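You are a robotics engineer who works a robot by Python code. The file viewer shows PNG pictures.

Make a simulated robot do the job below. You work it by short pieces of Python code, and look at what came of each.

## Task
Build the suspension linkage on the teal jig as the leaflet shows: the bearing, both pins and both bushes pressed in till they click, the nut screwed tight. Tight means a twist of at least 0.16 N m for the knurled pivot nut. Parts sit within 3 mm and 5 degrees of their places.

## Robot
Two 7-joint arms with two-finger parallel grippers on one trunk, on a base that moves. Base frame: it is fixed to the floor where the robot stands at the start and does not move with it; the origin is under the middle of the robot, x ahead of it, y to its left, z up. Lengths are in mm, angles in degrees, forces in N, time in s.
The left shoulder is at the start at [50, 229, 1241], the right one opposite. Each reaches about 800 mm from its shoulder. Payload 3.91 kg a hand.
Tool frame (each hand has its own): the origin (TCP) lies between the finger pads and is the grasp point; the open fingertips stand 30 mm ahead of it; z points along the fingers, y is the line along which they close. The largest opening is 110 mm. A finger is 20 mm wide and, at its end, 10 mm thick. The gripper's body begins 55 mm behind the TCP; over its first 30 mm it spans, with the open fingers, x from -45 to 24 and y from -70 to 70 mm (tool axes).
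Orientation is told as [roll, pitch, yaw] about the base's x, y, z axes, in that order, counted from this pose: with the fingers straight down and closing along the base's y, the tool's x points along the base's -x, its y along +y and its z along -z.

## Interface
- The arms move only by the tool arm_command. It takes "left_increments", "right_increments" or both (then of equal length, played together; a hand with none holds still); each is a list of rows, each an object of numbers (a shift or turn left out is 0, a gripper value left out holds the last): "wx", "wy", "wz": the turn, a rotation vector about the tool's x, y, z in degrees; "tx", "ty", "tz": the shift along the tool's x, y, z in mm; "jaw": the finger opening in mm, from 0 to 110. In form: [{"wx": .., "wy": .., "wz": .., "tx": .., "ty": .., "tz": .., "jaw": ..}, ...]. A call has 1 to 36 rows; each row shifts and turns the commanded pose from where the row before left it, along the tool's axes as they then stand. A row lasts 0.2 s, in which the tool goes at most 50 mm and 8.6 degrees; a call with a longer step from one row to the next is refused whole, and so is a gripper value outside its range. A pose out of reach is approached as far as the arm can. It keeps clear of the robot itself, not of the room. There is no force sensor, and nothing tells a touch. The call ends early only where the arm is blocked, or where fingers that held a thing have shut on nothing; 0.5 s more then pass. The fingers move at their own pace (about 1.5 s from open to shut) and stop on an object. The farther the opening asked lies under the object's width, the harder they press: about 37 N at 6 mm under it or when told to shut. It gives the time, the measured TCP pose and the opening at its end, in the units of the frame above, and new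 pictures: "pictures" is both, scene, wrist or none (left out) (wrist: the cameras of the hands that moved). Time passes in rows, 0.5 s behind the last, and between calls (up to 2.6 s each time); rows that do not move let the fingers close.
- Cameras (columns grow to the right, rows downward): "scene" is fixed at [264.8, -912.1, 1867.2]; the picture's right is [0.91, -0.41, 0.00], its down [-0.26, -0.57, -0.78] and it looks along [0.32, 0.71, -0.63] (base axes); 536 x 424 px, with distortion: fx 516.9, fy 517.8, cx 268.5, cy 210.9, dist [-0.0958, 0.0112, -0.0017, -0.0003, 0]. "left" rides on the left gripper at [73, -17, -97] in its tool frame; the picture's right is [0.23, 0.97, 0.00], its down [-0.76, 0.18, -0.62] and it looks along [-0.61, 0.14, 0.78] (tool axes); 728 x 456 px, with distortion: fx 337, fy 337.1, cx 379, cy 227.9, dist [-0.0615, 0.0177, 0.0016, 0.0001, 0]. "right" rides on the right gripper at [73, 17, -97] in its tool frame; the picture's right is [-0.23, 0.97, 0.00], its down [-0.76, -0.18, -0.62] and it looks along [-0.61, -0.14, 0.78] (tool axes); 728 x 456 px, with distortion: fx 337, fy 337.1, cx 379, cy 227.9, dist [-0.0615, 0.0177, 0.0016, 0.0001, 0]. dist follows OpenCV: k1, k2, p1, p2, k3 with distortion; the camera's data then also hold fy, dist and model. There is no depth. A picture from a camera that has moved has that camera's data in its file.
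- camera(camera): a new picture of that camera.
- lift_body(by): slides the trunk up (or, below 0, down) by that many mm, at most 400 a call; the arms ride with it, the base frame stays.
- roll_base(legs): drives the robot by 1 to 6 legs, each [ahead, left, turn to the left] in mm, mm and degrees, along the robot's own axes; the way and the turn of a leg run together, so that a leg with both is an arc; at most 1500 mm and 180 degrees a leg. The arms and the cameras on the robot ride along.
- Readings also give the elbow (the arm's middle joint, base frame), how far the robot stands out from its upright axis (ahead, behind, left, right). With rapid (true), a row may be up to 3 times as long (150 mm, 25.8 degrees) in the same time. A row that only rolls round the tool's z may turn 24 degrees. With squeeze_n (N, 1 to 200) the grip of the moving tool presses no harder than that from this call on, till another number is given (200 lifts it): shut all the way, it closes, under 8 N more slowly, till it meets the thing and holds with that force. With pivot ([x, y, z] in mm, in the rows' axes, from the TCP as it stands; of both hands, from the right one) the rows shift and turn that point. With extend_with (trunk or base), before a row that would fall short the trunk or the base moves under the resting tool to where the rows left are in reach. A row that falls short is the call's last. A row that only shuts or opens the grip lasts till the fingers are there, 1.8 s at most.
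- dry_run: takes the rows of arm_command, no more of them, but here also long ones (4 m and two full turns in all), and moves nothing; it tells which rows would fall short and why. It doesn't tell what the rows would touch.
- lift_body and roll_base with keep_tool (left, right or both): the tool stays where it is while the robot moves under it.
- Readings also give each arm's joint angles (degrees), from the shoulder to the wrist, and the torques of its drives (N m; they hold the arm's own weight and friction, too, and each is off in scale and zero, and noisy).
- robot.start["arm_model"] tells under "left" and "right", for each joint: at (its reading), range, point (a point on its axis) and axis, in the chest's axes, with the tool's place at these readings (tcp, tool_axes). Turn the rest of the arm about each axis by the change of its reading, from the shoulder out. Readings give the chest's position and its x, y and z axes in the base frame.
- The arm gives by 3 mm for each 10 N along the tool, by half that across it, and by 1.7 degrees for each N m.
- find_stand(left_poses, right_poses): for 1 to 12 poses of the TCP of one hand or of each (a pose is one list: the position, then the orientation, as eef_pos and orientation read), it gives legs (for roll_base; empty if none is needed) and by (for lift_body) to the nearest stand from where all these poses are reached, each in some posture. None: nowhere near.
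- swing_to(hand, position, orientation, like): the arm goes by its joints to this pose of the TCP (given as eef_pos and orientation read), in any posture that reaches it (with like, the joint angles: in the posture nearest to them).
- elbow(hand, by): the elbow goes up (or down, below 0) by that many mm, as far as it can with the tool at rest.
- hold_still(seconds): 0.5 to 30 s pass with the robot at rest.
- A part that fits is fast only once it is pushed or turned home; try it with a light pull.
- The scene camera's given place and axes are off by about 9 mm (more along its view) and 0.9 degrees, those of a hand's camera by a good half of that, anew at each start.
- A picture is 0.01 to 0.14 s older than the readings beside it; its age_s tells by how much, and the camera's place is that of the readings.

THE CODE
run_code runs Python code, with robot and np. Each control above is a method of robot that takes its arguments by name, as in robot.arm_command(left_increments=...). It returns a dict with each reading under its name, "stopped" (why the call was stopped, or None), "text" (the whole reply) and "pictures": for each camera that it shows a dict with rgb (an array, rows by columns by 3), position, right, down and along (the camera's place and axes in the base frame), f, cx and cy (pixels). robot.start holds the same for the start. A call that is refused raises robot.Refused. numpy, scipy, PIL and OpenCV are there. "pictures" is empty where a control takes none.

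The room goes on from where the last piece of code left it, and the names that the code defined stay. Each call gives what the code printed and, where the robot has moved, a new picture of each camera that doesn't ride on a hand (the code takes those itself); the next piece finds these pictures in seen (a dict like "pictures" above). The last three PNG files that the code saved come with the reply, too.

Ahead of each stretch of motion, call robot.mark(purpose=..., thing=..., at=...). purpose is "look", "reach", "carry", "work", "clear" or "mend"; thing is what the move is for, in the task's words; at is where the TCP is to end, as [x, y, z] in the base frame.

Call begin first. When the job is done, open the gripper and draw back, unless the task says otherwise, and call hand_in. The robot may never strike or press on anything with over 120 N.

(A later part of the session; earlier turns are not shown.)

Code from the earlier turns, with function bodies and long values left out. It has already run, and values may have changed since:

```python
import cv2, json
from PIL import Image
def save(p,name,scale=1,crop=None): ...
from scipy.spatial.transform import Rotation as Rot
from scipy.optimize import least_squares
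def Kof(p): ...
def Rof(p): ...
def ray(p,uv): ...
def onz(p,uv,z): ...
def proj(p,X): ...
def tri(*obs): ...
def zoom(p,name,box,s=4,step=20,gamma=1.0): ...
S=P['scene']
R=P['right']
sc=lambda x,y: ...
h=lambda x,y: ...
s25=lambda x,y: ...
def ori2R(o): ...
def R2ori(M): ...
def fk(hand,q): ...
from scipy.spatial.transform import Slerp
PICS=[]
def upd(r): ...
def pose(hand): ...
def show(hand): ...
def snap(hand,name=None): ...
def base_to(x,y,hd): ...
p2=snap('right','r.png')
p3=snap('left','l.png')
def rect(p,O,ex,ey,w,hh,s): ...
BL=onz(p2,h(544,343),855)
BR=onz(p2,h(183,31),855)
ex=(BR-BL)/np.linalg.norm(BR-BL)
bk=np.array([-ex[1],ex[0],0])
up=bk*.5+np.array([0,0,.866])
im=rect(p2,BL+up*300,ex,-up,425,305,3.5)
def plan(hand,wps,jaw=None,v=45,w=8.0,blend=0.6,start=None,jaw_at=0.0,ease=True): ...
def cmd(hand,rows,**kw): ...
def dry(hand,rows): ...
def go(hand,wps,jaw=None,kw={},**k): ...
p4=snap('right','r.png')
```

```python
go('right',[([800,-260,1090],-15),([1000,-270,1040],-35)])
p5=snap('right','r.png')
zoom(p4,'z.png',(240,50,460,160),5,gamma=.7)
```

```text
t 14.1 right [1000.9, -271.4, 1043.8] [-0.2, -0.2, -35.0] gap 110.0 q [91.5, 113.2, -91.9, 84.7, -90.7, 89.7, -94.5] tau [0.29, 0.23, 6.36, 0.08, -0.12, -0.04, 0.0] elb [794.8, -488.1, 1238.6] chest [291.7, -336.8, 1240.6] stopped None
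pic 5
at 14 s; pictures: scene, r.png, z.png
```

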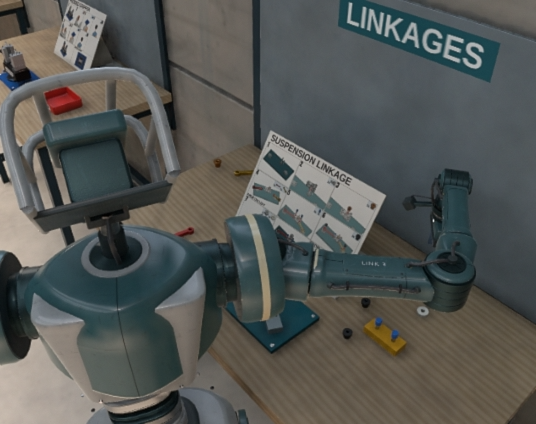

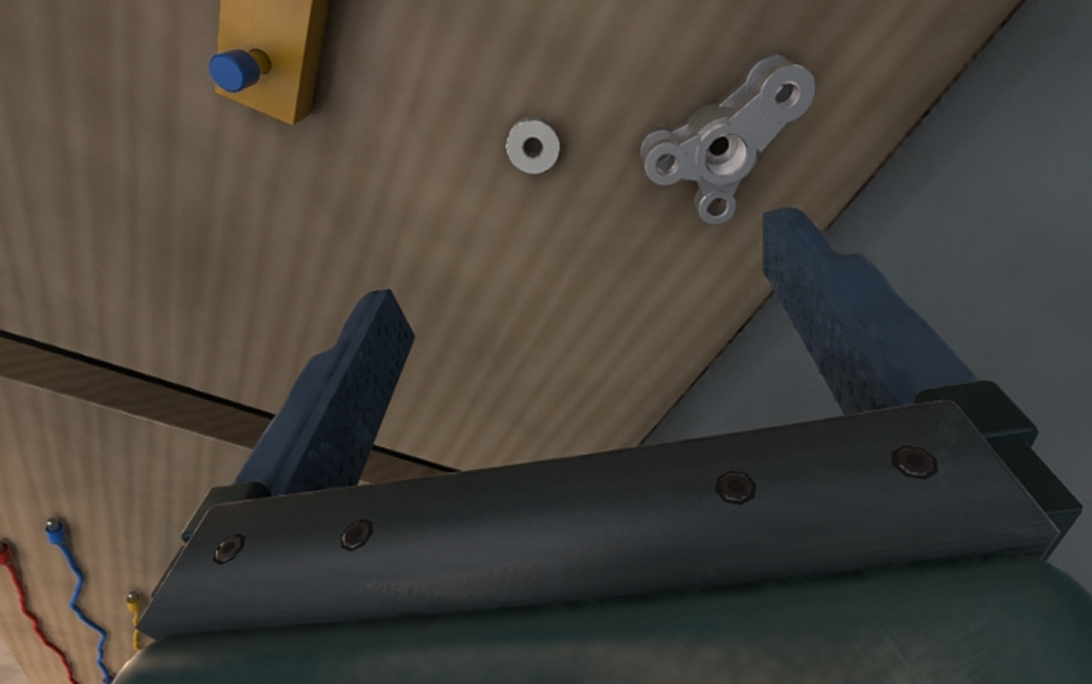

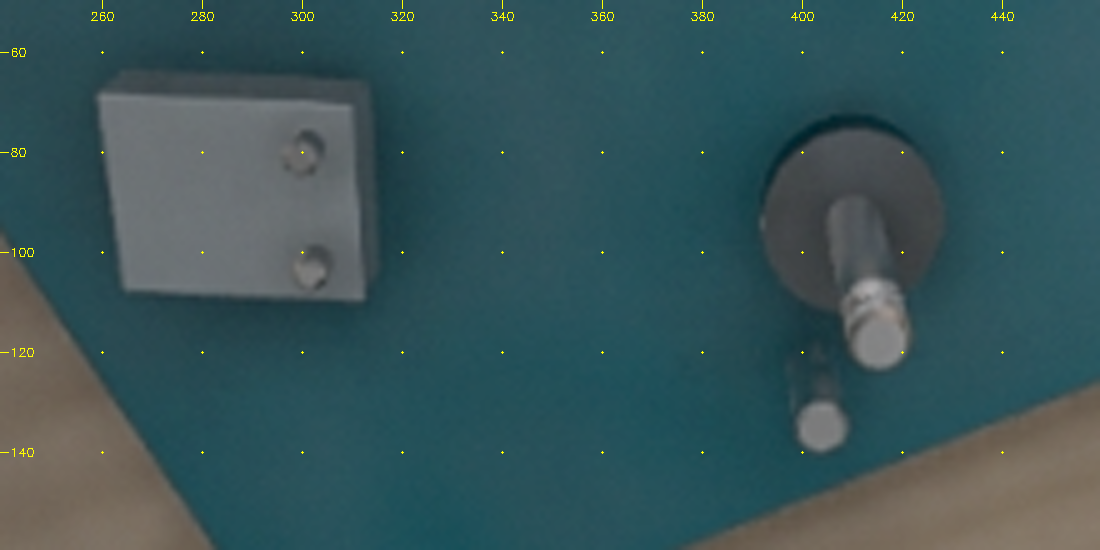

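```python
OBS={}
def ob(pid,**k):
    for n,uv in k.items(): OBS[(pid,n)]=np.array(uv,float)
ob(1,sFR=h(570,309),sBR=h(625,391),sFL=h(881,169),sBL=h(901,284),post=h(746,361),cFR=h(555,301),cBR=h(618,398),cFL=h(891,152),cBL=h(913,285),lfR=h(661,426),lfL=h(1014,293),redS=h(1072,175),bush2=h(569,429))
ob(2,sFL=h(645,143),sBL=h(528,236),post=h(391,67),peg=h(362,62),cFL=h(663,143),cBL=h(528,250),lfR=h(183,31),lfL=h(544,343),redS=h(660,314),rs1=h(560,154),rs2=h(545,174))
ob(4,sFR=h(345,95),sBR=h(459,269),sBL=h(899,90),post=h(623,177),peg=h(606,202),cFR=h(321,86),cBR=h(457,283),cBL=h(917,98),lfR=h(526,341),lfL=h(1073,136),rs2=h(839,20),ys1=(299.5,81),ys2=(301.5,103.7),bush1=h(484,406))
def montage(keys,name,hw=10,s=8,cols=7,gamma=.7):
    tiles=[]
    for pid,n in keys:
        p=PICS[pid] if isinstance(pid,int) else S;u,v=OBS[(pid,n)];N=2*hw*s
        M=np.array([[1/s,0,u-(N/2)/s],[0,1/s,v-(N/2)/s]])
        t=cv2.warpAffine(p['rgb'],M,(N,N),flags=cv2.INTER_CUBIC|cv2.WARP_INVERSE_MAP);t=(255*(t/255.)**gamma).astype(np.uint8)
        cv2.drawMarker(t,(N//2,N//2),(255,0,0),cv2.MARKER_CROSS,9,1);cv2.putText(t,f'{pid} {n}',(2,12),0,.45,(255,255,0),1);t[-1]=0;t[:,-1]=0;tiles.append(t)
    while len(tiles)%cols: tiles.append(tiles[0]*0)
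    Image.fromarray(np.vstack([np.hstack(tiles[i:i+cols]) for i in range(0,len(tiles),cols)])).save(name)
montage(list(OBS),'m.png')
zoom(p5,'z.png',(410,25,560,160),7,step=10,gamma=.8)
im=rect(p4,BL+up*300,ex,-up,425,305,3.5)
Image.fromarray((255*(im[400:]/255.)**.7).astype(np.uint8)).save('r.png')
for p in PICS: print(p['hand'],((p['position']-p['tp'])@p['tR']).round(1),(p['tR'].T@Rof(p)).round(4).tolist())
```

```text
left [ 75.2 -16.6 -96.4] [[0.2264, -0.76, -0.6093], [0.9741, 0.1778, 0.1402], [0.0018, -0.6251, 0.7805]]
right [ 71.8  17.2 -99.5] [[-0.2277, -0.7618, -0.6065], [0.9737, -0.1783, -0.1416], [-0.0002, -0.6228, 0.7823]]
right [ 73.3  17.2 -98.3] [[-0.2277, -0.7601, -0.6087], [0.9737, -0.1799, -0.1396], [-0.0034, -0.6245, 0.781]]
left [ 72.4 -16.4 -96.3] [[0.2283, -0.7612, -0.6069], [0.9736, 0.1789, 0.142], [0.0005, -0.6233, 0.782]]
right [ 74.   17.3 -98.5] [[-0.2296, -0.7614, -0.6063], [0.9733, -0.1802, -0.1424], [-0.0009, -0.6227, 0.7824]]
right [ 74.5  15.6 -98.7] [[-0.228, -0.7631, -0.6047], [0.9737, -0.1768, -0.1439], [0.003, -0.6215, 0.7833]]
at 14 s; pictures: m.png, z.png, r.png
```

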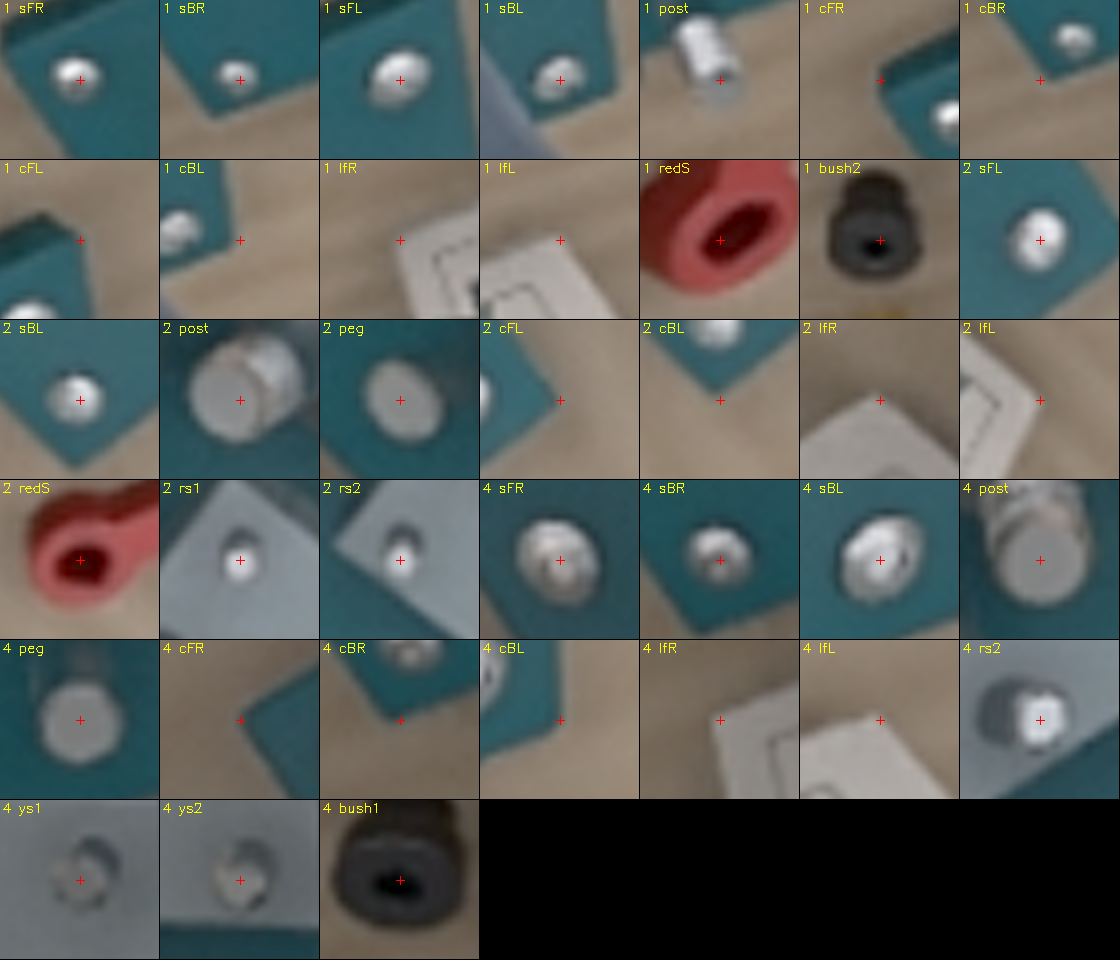

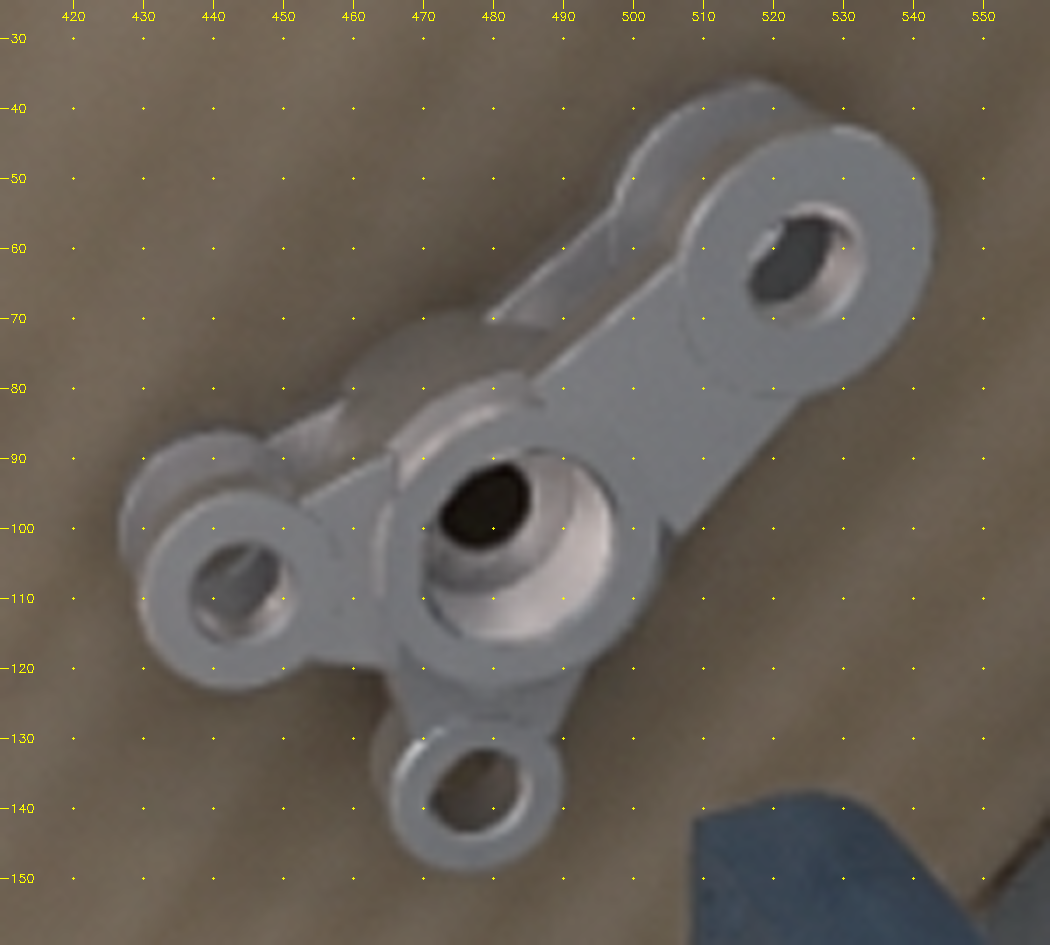

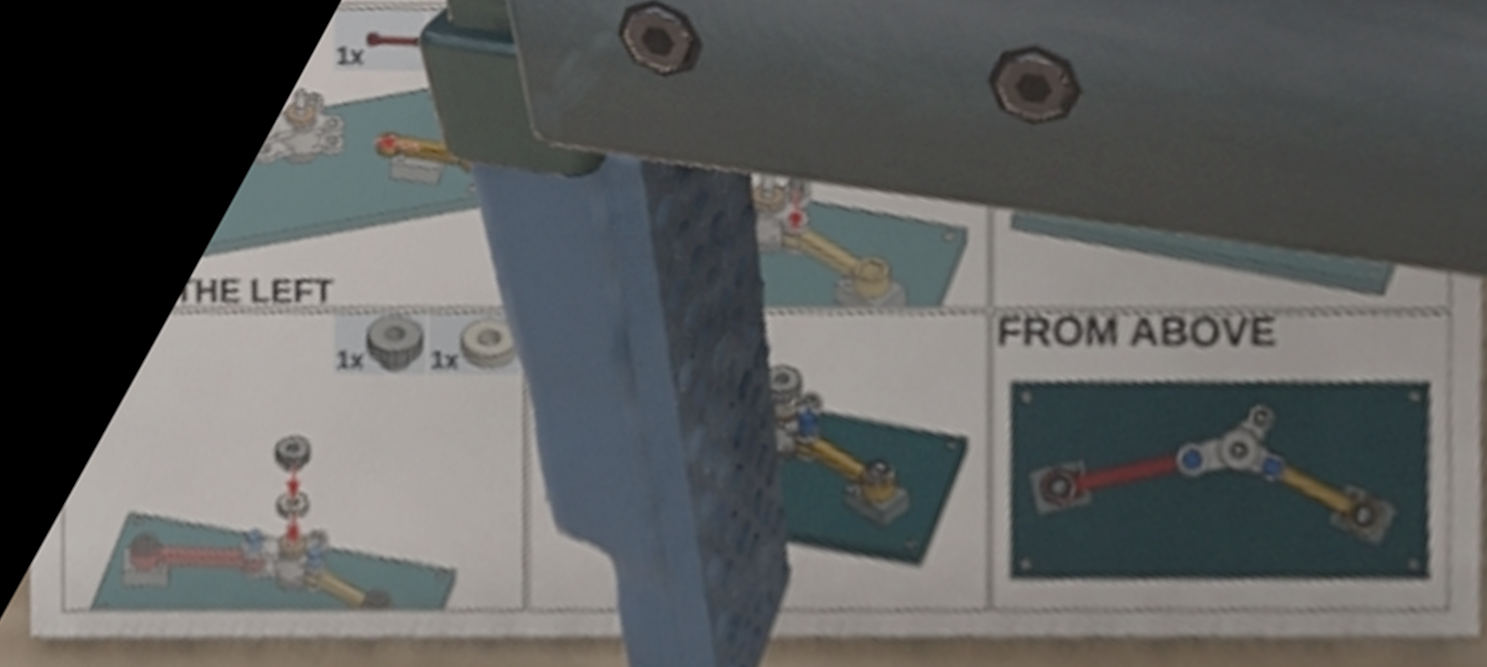

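```python
def adj(pid,**k):
    for n,d in k.items(): OBS[(pid,n)]=OBS[(pid,n)]+np.array(d)/8.
adj(1,sFR=(-3,-2),sBR=(-3,-4),sFL=(0,-2),sBL=(-1,-1),post=(3,9),cFR=(-1,6),cBR=(13,3),cFL=(-2,-4),cBL=(-5,4),lfR=(-3,-3),lfL=(-2,-7),redS=(12,-1))
adj(2,sFL=(0,-1),sBL=(-4,-1),post=(-12,0),peg=(3,0),cFL=(-1,0),cBL=(-3,-3),lfR=(-3,-7),lfL=(0,0),redS=(0,5))
adj(4,sFR=(-2,2),sBR=(0,-3),sBL=(2,-2),post=(3,3),peg=(0,3),cFR=(2,0),cBR=(-5,3),cBL=(1,5),lfR=(-6,-2),lfL=(-1,-5),rs2=(3,-2))
ob(4,postbase=(410,93.5))
NOM={'right':(np.array([73,17,-97.]),Rot.from_matrix(np.array([[-0.228,-0.7615,-0.6066],[0.9736,-0.1785,-0.142],[0,-0.623,0.7822]])).as_matrix()),
     'left':(np.array([73,-17,-97.]),Rot.from_matrix(np.array([[0.228,-0.7615,-0.6066],[0.9736,0.1785,0.142],[0,-0.623,0.7822]])).as_matrix())}
EXT={k:v for k,v in NOM.items()}
def mk(p,pos,Rm):
    q=dict(p);q['position']=pos;q['right'],q['down'],q['along']=Rm.T;return q
def toolcam(p): return mk(p,*EXT[p['hand']])
print(proj(toolcam(p5),[[10,55,30],[-10,55,30],[10,-55,30],[-10,-55,30]]))
print(proj(toolcam(p3),[[10,55,30],[-10,55,30],[10,-55,30],[-10,-55,30]]))
zoom(p2,'z.png',(490,120,660,290),6,step=10,gamma=.6)
zoom(PICS[1],'z2.png',(130,175,300,345),6,step=10,gamma=.6)
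zoom(p3,'z3.png',(110,120,640,340),2.5,step=20,gamma=.7)
```

```text
[[508.10277632 132.66630857]
 [508.21594002 175.54094484]
 [253.1245476  186.65346759]
 [271.81797095 221.53298953]]
[[504.90525487 186.64717022]
 [486.2027671  221.53216211]
 [249.93330822 132.68134521]
 [249.8160945  175.54916335]]
at 14 s; pictures: z.png, z2.png, z3.png
```

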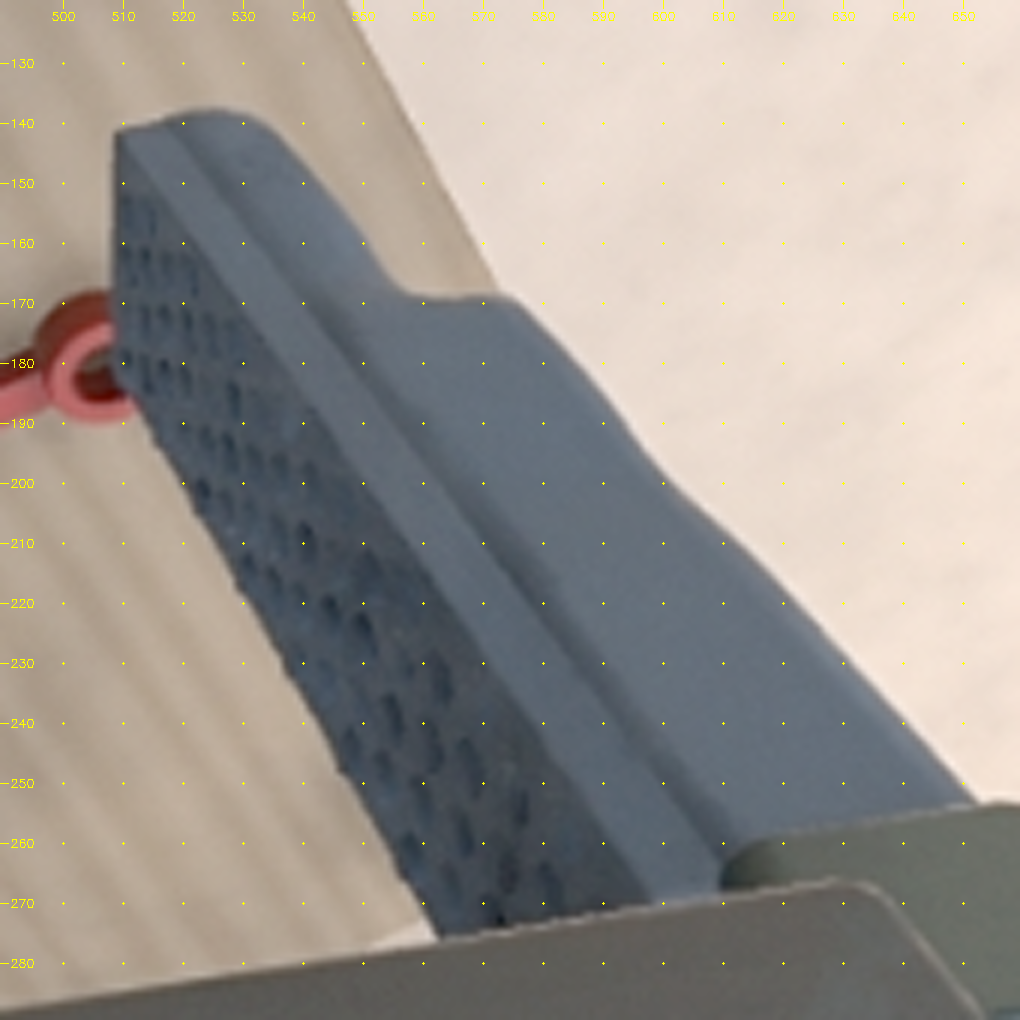

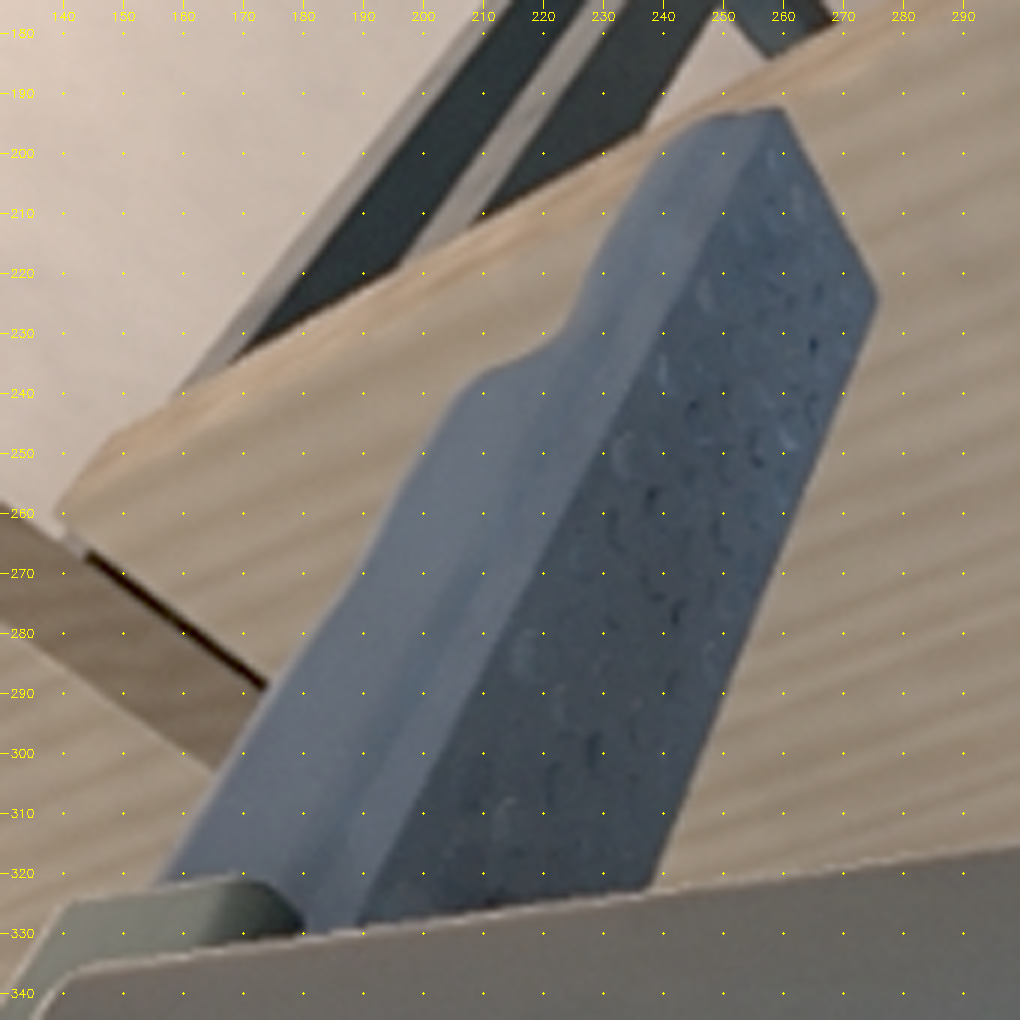

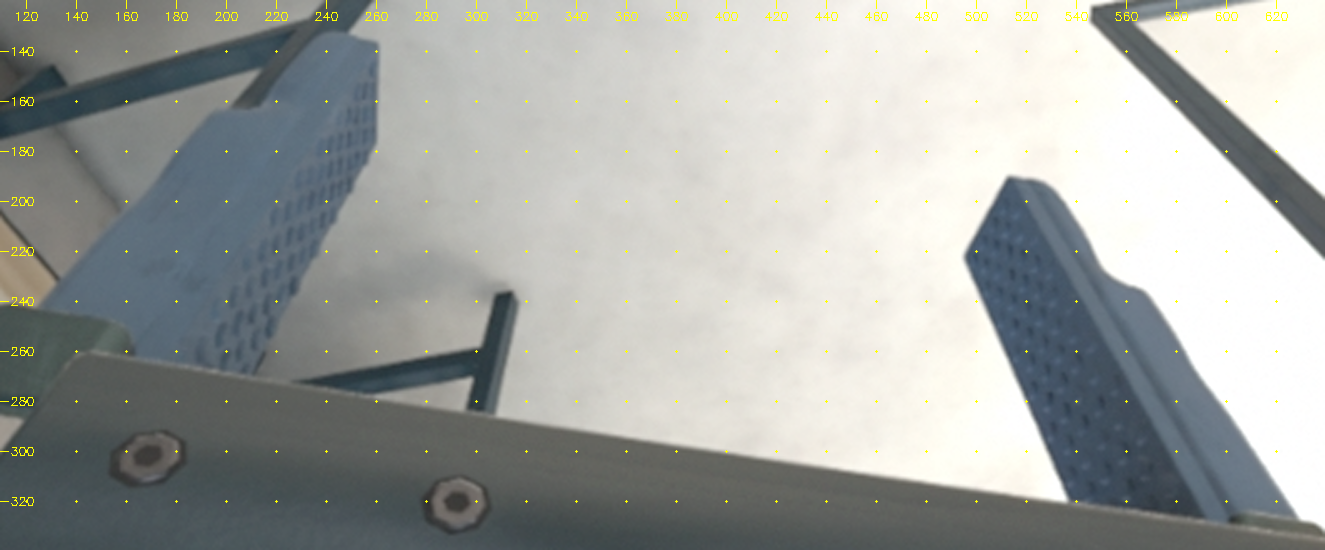

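```python
ob(0,sFL=h(66,219),sBL=h(151,340))
FING={'right':[(508.6,141.3),(508,180.5),(259.6,191.8),(276.3,223.8)],'left':[(512.5,189.8),(495,222.3),(260.8,136.3),(260.5,176)]}
SCR={'right':[h(229,548),h(356,534),h(735.5,487),h(914,461.5)],'left':[h(253.5,454),h(439,481.5),h(827,533),h(957,548)]}
def pj(p,pos,Rm,X):
    c=(np.atleast_2d(X)-pos)@Rm;x=c[:,0]/c[:,2];y=c[:,1]/c[:,2];r2=x*x+y*y;k1,k2,p1,p2,_=p['dist'];f=1+k1*r2+k2*r2*r2
    return np.stack([(x*f+2*p1*x*y+p2*(r2+2*x*x))*p['f']+p['cx'],(y*f+p1*(r2+2*y*y)+2*p2*x*y)*p['fy']+p['cy']],1)
PT={};DP={}
def tpose(p):
    d=DP.get(p['id'],np.zeros(6));return p['tp']+d[:3],Rot.from_rotvec(np.radians(d[3:])).as_matrix()@p['tR']
def cam(p):
    if isinstance(p,int):p=PICS[p]
    tp,tR=tpose(p);e,E=EXT[p['hand']];return mk(p,tp+tR@e,tR@E)
SAMEZ=[['sFR','sBR','sFL','sBL'],['cFR','cBR','cFL','cBL'],['lfR','lfL'],['rs1','rs2','ys1','ys2'],['bush1','bush2']]
SAMEXY=[['post','postbase']]
def BA(sp=0.5,sr=0.08,spx=0.4,verbose=True,usecam=False):
    ids=sorted({k[0] for k in OBS});names=sorted({k[1] for k in OBS});ni={n:i for i,n in enumerate(names)}
    X0=[]
    for n in names:
        o=[(cam(i),uv) for (i,m),uv in OBS.items() if m==n]
        X0.append(PT[n] if n in PT else (tri(*o)[0] if len(o)>1 else onz(*o[0],885)))
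    X0=np.array(X0);by={i:([ni[m] for (j,m) in OBS if j==i],np.array([uv for (j,m),uv in OBS.items() if j==i])) for i in ids}
    def un(x):
        E={hd:(NOM[hd][0]+x[6*k:6*k+3],Rot.from_rotvec(np.radians(x[6*k+3:6*k+6])).as_matrix()@NOM[hd][1]) for k,hd in enumerate(['right','left'])}
        return E,x[12:19],x[19:19+6*len(ids)].reshape(-1,6),x[19+6*len(ids):].reshape(-1,3)
    def res(x,rep=False):
        E,g,D,X=un(x);r=[x[:12]/np.array([4,4,4,.6,.6,.6]*2),(g[:3]-[9.5,0,30])/[1,.4,.5],(g[3:]-[24,-65,20,40])/[3,20,20,20],(D/np.array([sp]*3+[sr]*3)).ravel(),(X-X0).ravel()/200]
        F=np.array([[g[0],55+g[1],g[2]],[-g[0],55+g[1],g[2]],[g[0],-55-g[1],g[2]],[-g[0],-55-g[1],g[2]],[g[3],-g[6],g[4]],[g[3],-g[5],g[4]],[g[3],g[5],g[4]],[g[3],g[6],g[4]]])
        for hd in E:
            e=pj(PICS[0],*E[hd],F)-np.array(FING[hd]+SCR[hd]);r.append(e.ravel()/.6)
            if rep: print(hd,'finger res',np.abs(e).max().round(2))
        for k,i in enumerate(ids):
            p=PICS[i];tp,tR=p['tp'],p['tR']
            if usecam: tR=Rof(p)@NOM[p['hand']][1].T;tp=p['position']-tR@NOM[p['hand']][0]
            tp=tp+D[k,:3];tR=Rot.from_rotvec(np.radians(D[k,3:])).as_matrix()@tR;e,Em=E[p['hand']]
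            er=pj(p,tp+tR@e,tR@Em,X[by[i][0]])-by[i][1];r.append(er.ravel()/spx)
            if rep: print(i,'rms',np.sqrt((er**2).mean()).round(2),'D',D[k].round(2),[(names[j],e_.round(1).tolist()) for j,e_ in zip(by[i][0],er) if np.abs(e_).max()>1])
        for gr in SAMEZ:
            z=np.array([X[ni[n],2] for n in gr if n in ni])
            if len(z)>1:r.append((z-z.mean())/.15)
        for gr in SAMEXY:
            z=np.array([X[ni[n],:2] for n in gr if n in ni])
            if len(z)>1:r.append((z-z.mean(0)).ravel()/.1)
        return np.concatenate(r)
    x0=np.concatenate([np.zeros(12),[9.5,0,30,24,-65,20,40],np.zeros(6*len(ids)),X0.ravel()])
    s=least_squares(res,x0,loss='soft_l1',f_scale=2);E,g,D,X=un(s.x);sd=np.sqrt(np.diag(np.linalg.inv(s.jac.T@s.jac)))
    print('cost',round(s.cost,1),'ext',s.x[:12].round(2),'sd',sd[:12].round(2),'g',g.round(2))
    if verbose: res(s.x,True)
    if usecam: return
    EXT.update(E);DP.update({i:D[k] for k,i in enumerate(ids)});PT.update({n:X[ni[n]] for n in names});sx=sd[19+6*len(ids):].reshape(-1,3)
    if verbose:
        for n in names:
            if verbose is True or n in verbose: print(n,PT[n].round(1),sx[ni[n]].round(1))
np.set_printoptions(suppress=True,linewidth=170)
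BA(usecam=True);BA()
```

```text
cost 16.4 ext [ 3.75  0.16 -2.3   0.36  0.24 -0.17  0.32 -4.42 -1.05  0.02  0.05  0.  ] sd [0.6  0.3  0.9  0.07 0.11 0.11 0.59 0.35 0.9  0.09 0.14 0.1 ] g [  9.44   0.24  30.05  23.06 -63.07  24.9   45.38]
right finger res 0.47
left finger res 0.56
0 rms 0.1 D [ 0.22 -0.04  0.22 -0.05 -0.06  0.04] []
1 rms 0.27 D [-0.4  -0.18  0.04 -0.02  0.03  0.06] []
2 rms 0.16 D [ 0.01 -0.4  -0.27 -0.04  0.01 -0.01] []
4 rms 0.12 D [ 0.14  0.73  0.01  0.01 -0.01 -0.05] []
cost 14.9 ext [ 4.02  0.27 -2.1   0.37  0.08 -0.13  0.47 -4.51 -0.94 -0.02  0.01  0.01] sd [0.6  0.3  0.9  0.07 0.11 0.1  0.59 0.35 0.9  0.09 0.13 0.1 ] g [  9.44   0.24  30.05  23.07 -62.91  24.97  45.51]
right finger res 0.41
left finger res 0.45
0 rms 0.07 D [ 0.05 -0.01  0.05 -0.01 -0.02  0.  ] []
1 rms 0.29 D [-0.04 -0.16  0.25 -0.01 -0.03  0.05] [('cFR', [0.2, 1.1])]
2 rms 0.15 D [ 0.   -0.42 -0.28 -0.06  0.01  0.01] []
4 rms 0.11 D [-0.01  0.66 -0.02  0.02  0.   -0.1 ] []
bush1 [ 851.5 -204.2  884.6] [93.5 36.8 95.7]
bush2 [ 753.8 -270.8  884.6] [104.7  24.8  95.7]
cBL [646.3 122.9 858.5] [1.  1.  1.7]
cBR [ 741.2 -203.1  858.5] [1.3 1.  1.7]
cFL [493.7  78.1 858.5] [0.8 0.8 1.7]
cFR [ 588.  -247.8  858.5] [0.9 1.  1.7]
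lfL [684.6 240.5 851.7] [1.4 1.7 2.3]
lfR [ 809.7 -161.6  851.7] [1.8 1.1 2.3]
peg [680.4 -80.2 883.1] [ 8.9  0.7 21.2]
post [646.  -70.  933.4] [1.  0.6 2.1]
postbase [646.  -70.  867.6] [1.  0.6 3.2]
redS [551.6 250.6 858.2] [1.3 2.  2.6]
rs1 [573.4  42.4 889.3] [1.1 1.5 4.7]
rs2 [591.4  52.3 889.3] [1.  1.9 4.7]
sBL [638.6 108.4 861.6] [0.9 0.8 1.6]
sBR [ 726.4 -196.   861.6] [1.1 0.9 1.6]
sFL [507.4  70.6 861.6] [0.8 0.7 1.5]
sFR [ 595.4 -234.   861.6] [0.8 0.9 1.6]
ys1 [ 614.9 -165.9  889.3] [1.3 1.4 4.7]
ys2 [ 634.6 -169.6  889.3] [1.6 1.5 4.7]
at 14 s; pictures: none, as the robot has not moved
```

```python
SO=dict(sFL=sc(196,487),sBL=sc(316,420),sFR=sc(427,706),sBR=sc(549,618),post=sc(398,484),lfL=sc(311,334),lfR=sc(616,566),cFL=sc(180,488),cBL=sc(316,410),cBR=sc(567,621),cFR=sc(425,722))
def rs(x):
    e=pj(S,S['position']+x[:3],Rot.from_rotvec(np.radians(x[3:])).as_matrix()@Rof(S),np.array([PT[n] for n in SO]))-np.array(list(SO.values()))
    return np.concatenate([e.ravel()/.4,x/np.array([9,9,9,.9,.9,.9])])
s=least_squares(rs,np.zeros(6));print(s.x,s.fun.round(1))
SC=mk(S,S['position']+s.x[:3],Rot.from_rotvec(np.radians(s.x[3:])).as_matrix()@Rof(S))
c5=cam(5)
for n,a,b in [('long',(525,61.7),sc(870,474)),('hub',(483.5,102.5),sc(902,502)),('short',(444.3,109),sc(899,531)),('lug',(477.7,137.8),sc(935,516)),('washer',h(532.5,147),sc(878,602)),('pin2',h(228,73),sc(795,666))]:
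    print(n,tri((c5,a),(SC,b)),onz(c5,a,880).round(1))
print('wall',onz(c5,h(640,445),849).round(),onz(c5,h(1025,0),849).round())
print('peg',tri((cam(4),OBS[4,'peg']),(SC,sc(435,515))))
print('bush1',tri((cam(4),OBS[4,'bush1']),(SC,sc(707,571))),'bush2',tri((cam(1),OBS[1,'bush2']),(SC,sc(652,663))))
zoom(S,'z.png',(405,255,460,325),14,step=10,gamma=.8)
im=rect(cam(2),BL+up*300+ex*170-up*55,ex,-up,200,70,7)
Image.fromarray((255*(im/255.)**.7).astype(np.uint8)).save('r.png')
```

```text
[ 6.48443678 -0.95117023 -3.98039825  0.27514961 -0.42804864 -0.42156034] [ 0.3 -0.7 -0.4 -0.1 -1.1 -1.   0.4 -0.5  0.9  1.9 -1.   0.1 -1.3 -0.2 -0.3 -0.4  1.2  0.5  1.7 -0.8 -0.4  1.3  0.7 -0.1 -0.4  0.3 -0.5 -0.5]
long (array([1061.7, -184.2,  879.3]), [0.1, 0.1]) [1061.6 -184.4  880. ]
hub (array([1065.3, -224.2,  878.3]), [1.3, 1.3]) [1063.3 -223.6  880. ]
short (array([1046.7, -248.3,  873.3]), [0.6, 0.6]) [1044.7 -247.7  880. ]
lug (array([1088. , -246.2,  871.4]), [0.4, 0.4]) [1083.2 -245.   880. ]
washer (array([ 991.1, -295.3,  855.7]), [0.2, 0.2]) [ 987.3 -288.1  880. ]
pin2 (array([ 860.5, -347.1,  899.1]), [0.2, 0.2]) [ 853.8 -357.8  880. ]
wall [1229. -435.  849.] [1125.  -75.  849.]
peg (array([674.8, -80.4, 896.2]), [0.1, 0.1])
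bush1 (array([ 870.4, -211.3,  866.2]), [0.6, 0.6]) bush2 (array([ 776.8, -275.7,  864.7]), [0.9, 0.9])
at 14 s; pictures: z.png, r.png
```

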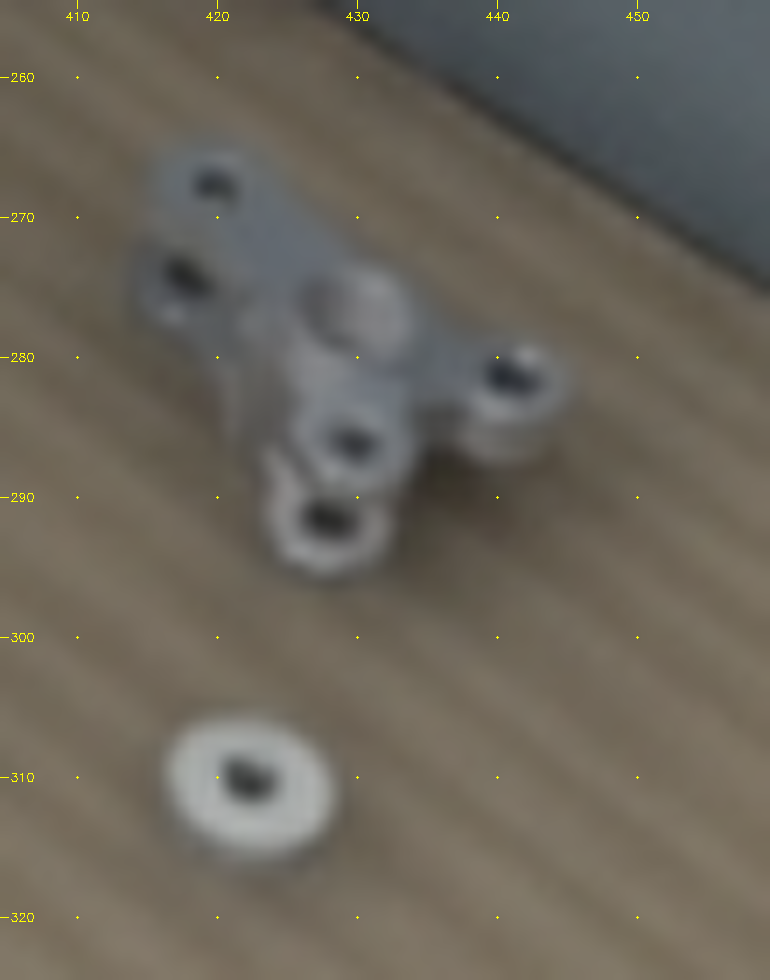

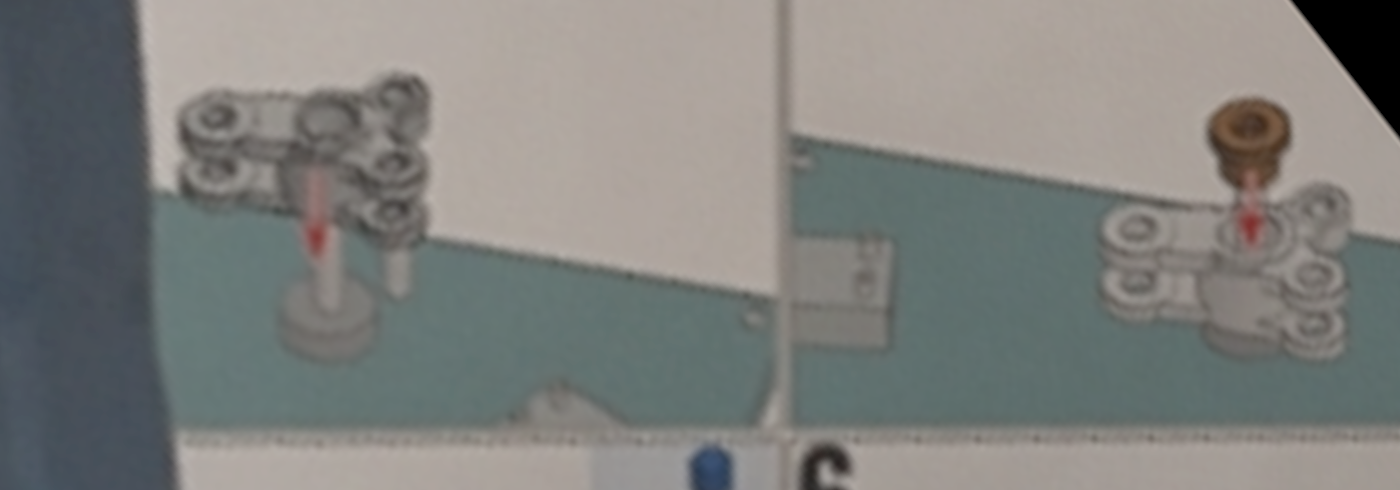

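```python
def comp(A,B): return A[0]+A[1]@B[0],A[1]@B[1]
def inv(A): return -A[1].T@A[0],A[1].T
c=(np.array([625,-95,1100.]),ori2R([0,0,5]))
c=comp(c,comp(inv((p4['tp'],p4['tR'])),(np.array([1000,-270,1040.]),ori2R([0,0,-35]))))
CMD={'right':c,'left':pose('left')}
print(c[0],R2ori(c[1]))
def integ(c,rows):
    for r in rows:
        c=comp(c,(np.array([r.get(k,0) for k in('tx','ty','tz')],float),Rot.from_rotvec(np.radians([r.get(k,0) for k in('wx','wy','wz')])).as_matrix()))
    return c
def cmd(hand,rows,**kw):
    r=upd(robot.arm_command(**{hand+'_increments':rows},**kw));show(hand)
    ex=r['text'].split('chest axes')[1].split('\n')[1:]
    if ex: print(ex)
    CMD[hand]=pose(hand) if 'commanded pose is now' in r['text'] else integ(CMD[hand],rows)
    print('  cmd',CMD[hand][0].round(1),R2ori(CMD[hand][1]).round(1),'meas-cmd',(pose(hand)[0]-CMD[hand][0]).round(1))
    return r
def go(hand,wps,jaw=None,kw={},**k): return cmd(hand,plan(hand,wps,jaw,start=CMD[hand],**k),**kw)
go('right',[([1046,-248,930],-126)],jaw=42)
p6=snap('right','r.png')
```

```text
[1000.60155916 -270.63606311 1043.814752  ] [  0.05233255  -0.21739659 -35.09992475]
t 17.1 right [1044.9, -247.1, 927.5] [-0.2, -0.3, -126.0] gap 41.6 q [85.3, 97.8, -112.8, 63.0, -75.9, 66.2, -12.9] tau [2.73, 2.03, 5.06, -1.51, -0.13, 0.01, -0.09] elb [824.2, -416.3, 1235.4] chest [291.8, -336.8, 1241.2] stopped None
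  cmd [1046. -248.  930.] [   0.    0. -126.] meas-cmd [-1.1  0.9 -2.5]
pic 6
at 17 s; pictures: scene, r.png
```

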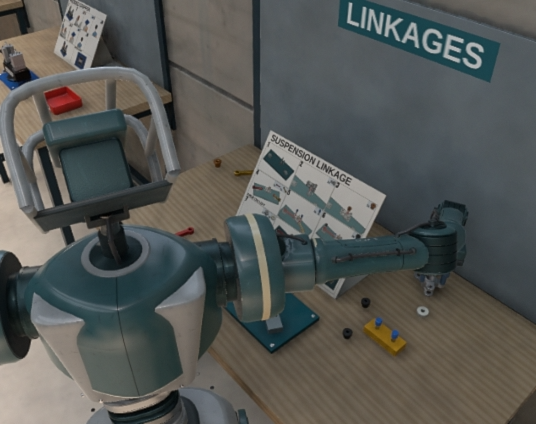

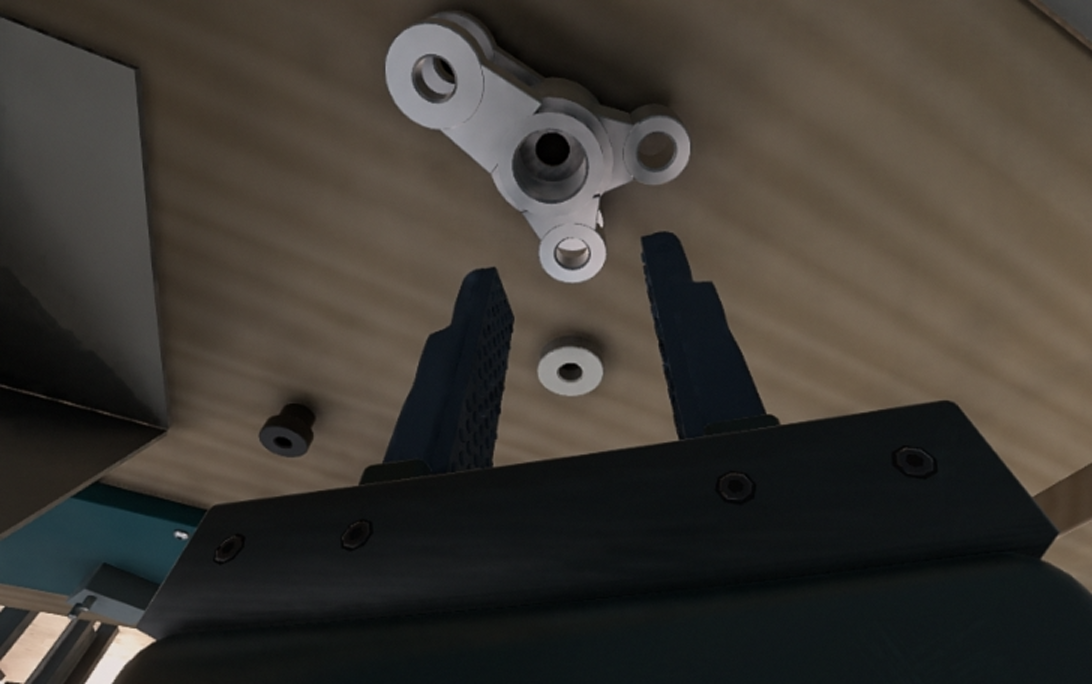

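```python
from scipy.ndimage import map_coordinates
def P2(c,X): return pj(c,c['position'],Rof(c),np.array(X,float))
def fitc(c,uv,z,r,win=1.5,pol=0,arc=None,fixr=False,it=3):
    C=onz(c,uv,z) if len(uv)==2 else np.array([uv[0],uv[1],z],float)
    im=c['rgb'].astype(float)**.6
    a=np.radians(np.arange(0,360,4.) if arc is None else np.concatenate([np.arange(s,e,3.) for s,e in np.reshape(arc,(-1,2))]));U=np.stack([np.cos(a),np.sin(a),0*a],1)
    for k in range(it):
        w=win if k==0 else min(win,.9);rr=r+np.linspace(-w,w,41)
        X=C+U[:,None]*rr[None,:,None];q=P2(c,X.reshape(-1,3))
        v=np.stack([map_coordinates(im[...,j],[q[:,1],q[:,0]],order=3,mode='nearest') for j in range(3)],-1).reshape(len(a),-1,3)
        g=np.gradient(v,axis=1);g=np.linalg.norm(g,axis=2) if pol==0 else pol*g.sum(2)
        i=g.argmax(1);ok=(i>0)&(i<40);E=(C+U*rr[i][:,None])[ok,:2];wt=np.clip(g.max(1)[ok]/np.median(g.max(1)[ok]),0,1)
        s=least_squares(lambda x:np.append(wt*(np.linalg.norm(E-x[:2],axis=1)-(r if fixr else x[2])),.01*(x[2]-r)),[C[0],C[1],r],loss='cauchy',f_scale=.12)
        C=np.array([s.x[0],s.x[1],z]);r=r if fixr else s.x[2]
    return dict(C=C,r=r,uv=P2(c,C)[0],n=int((np.abs(s.fun)<.2).sum()),N=len(a))
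def top(c,ctr,z,half,name,s=10,circ=[],gamma=.7,pts=[]):
    hx,hy=(half,half) if np.isscalar(half) else half
    im=rect(c,[ctr[0]-hx,ctr[1]+hy,z],[1,0,0],[0,-1,0],2*hx,2*hy,s);im=(255*(im/255.)**gamma).astype(np.uint8)
    f=lambda X:(int(round((X[0]-ctr[0]+hx)*s)),int(round((ctr[1]+hy-X[1])*s)))
    for x in range(int((ctr[0]-hx)//10+1)*10,int(ctr[0]+hx),10):
        cv2.putText(im,str(x),(f([x,0])[0]-12,12),0,.4,(255,255,0),1)
        for y in range(int((ctr[1]-hy)//10+1)*10,int(ctr[1]+hy),10):
            cv2.circle(im,f([x,y]),1,(255,255,0),-1);cv2.putText(im,str(y),(0,f([0,y])[1]+4),0,.4,(255,255,0),1)
    a=np.radians(np.arange(0,360,10.))
    for k in circ:
        C,r=(k['C'],k['r']) if isinstance(k,dict) else k
        X=np.array(C)+r*np.stack([np.cos(a),np.sin(a),0*a],1);o=c['position'];X=o+(X-o)*((z-o[2])/(X[:,2]-o[2]))[:,None]
        for x in X: cv2.circle(im,f(x),1,(255,0,0) if isinstance(k,dict) else (0,255,0),-1)
    if name: Image.fromarray(im).save(name)
    return im
for pid,ini in [(5,dict(rkL=(525,61.7),rkH=(483.5,102.5),rkS=(444.3,109),rkG=(477.7,137.8),washer=h(532.5,147))),(6,dict(rkL=h(435,78),rkH=h(550,167),rkS=h(572,253),rkG=h(657,150),washer=h(570,371)))]:
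    F=[]
    for n,z,r in [('rkL',877,4.8),('rkH',879,9.7),('rkS',877,4.8),('rkG',873,5.3),('washer',855,12.5)]:
        f=fitc(cam(pid),ini[n],z,r);F.append(f);OBS[pid,n]=f['uv'];print(pid,n,f['C'].round(1),round(f['r'],2),f['n'])
    top(cam(pid),(1065,-218),877,48,f'z{pid}.png',circ=F)
ob(6,bush1=h(284,441));SAMEZ.append(['rkL','rkS'])
BA()
```

```text
5 rkL [1063.3 -184.8  877. ] 5.25 48
5 rkH [1064.1 -223.9  879. ] 10.35 64
5 rkS [1045.5 -248.3  877. ] 5.44 57
5 rkG [1086.6 -245.8  873. ] 5.34 65
5 washer [ 991.  -295.2  855. ] 14.83 32
6 rkL [1058.6 -184.1  877. ] 5.48 45
6 rkH [1065.1 -221.   879. ] 4.71 91
6 rkS [1042.1 -248.7  877. ] 5.91 66
6 rkG [1083.5 -246.2  873. ] 6.13 83
6 washer [ 986.9 -295.6  855. ] 14.9 48
cost 29.5 ext [ 4.44  0.57 -2.75  0.4   0.08 -0.03  0.9  -4.74 -1.57 -0.05 -0.01 -0.01] sd [0.6  0.25 0.87 0.07 0.11 0.08 0.58 0.34 0.88 0.09 0.13 0.1 ] g [  9.49   0.53  30.06  23.03 -63.26  25.21  45.92]
right finger res 0.47
left finger res 0.55
0 rms 0.09 D [ 0.05 -0.04  0.08 -0.02 -0.02 -0.  ] []
1 rms 0.28 D [-0.09 -0.2   0.27 -0.01 -0.02  0.04] [('cFR', [0.2, 1.1])]
2 rms 0.14 D [-0.02 -0.37 -0.32 -0.06  0.02  0.01] []
4 rms 0.12 D [ 0.03  0.31  0.04  0.   -0.01 -0.13] []
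5 rms 0.67 D [-0.05  0.61  0.    0.03  0.    0.04] [('rkH', [0.6, -1.7])]
6 rms 0.24 D [ 0.08 -0.25 -0.08 -0.01 -0.   -0.06] []
bush1 [ 867.8 -212.3  868.2] [0.9 0.5 1.1]
bush2 [ 771.8 -276.1  868.2] [1.5 1.  1.2]
cBL [646.5 122.4 859.1] [1.  0.9 1.7]
cBR [ 740.8 -203.9  859.1] [1.3 0.8 1.7]
cFL [493.8  77.9 859.1] [0.8 0.8 1.7]
cFR [ 587.3 -248.3  859. ] [0.8 0.9 1.7]
lfL [685.1 240.1 851.9] [1.3 1.7 2.4]
lfR [ 809.6 -162.5  852. ] [1.8 0.8 2.4]
peg [679.9 -80.8 884.2] [ 9.2  0.5 21.9]
post [645.8 -70.5 934. ] [1.  0.4 2.1]
postbase [645.8 -70.5 868.1] [1.  0.5 3.2]
redS [552.  250.3 858.6] [1.2 2.  2.6]
rkG [1084.5 -244.8  877.5] [0.5 0.6 1.4]
rkH [1064.7 -222.   876. ] [0.5 0.5 1.5]
rkL [1060.7 -184.4  882. ] [0.5 0.6 1.2]
rkS [1044.2 -247.1  881.8] [0.5 0.5 1.2]
rs1 [573.3  41.8 890.4] [1.1 1.5 4.7]
rs2 [591.4  51.7 890.4] [1.  1.9 4.7]
sBL [638.8 108.  862.1] [0.9 0.7 1.6]
sBR [ 726.  -196.8  862.1] [1.1 0.8 1.6]
sFL [507.4  70.3 862.1] [0.8 0.7 1.6]
sFR [ 594.8 -234.5  862.1] [0.8 0.8 1.6]
washer [ 990.  -293.1  859.6] [0.6 0.6 1.3]
ys1 [ 614.3 -166.3  890.4] [1.3 1.4 4.7]
ys2 [ 634.  -170.   890.4] [1.5 1.4 4.7]
at 17 s; pictures: z5.png, z6.png
```

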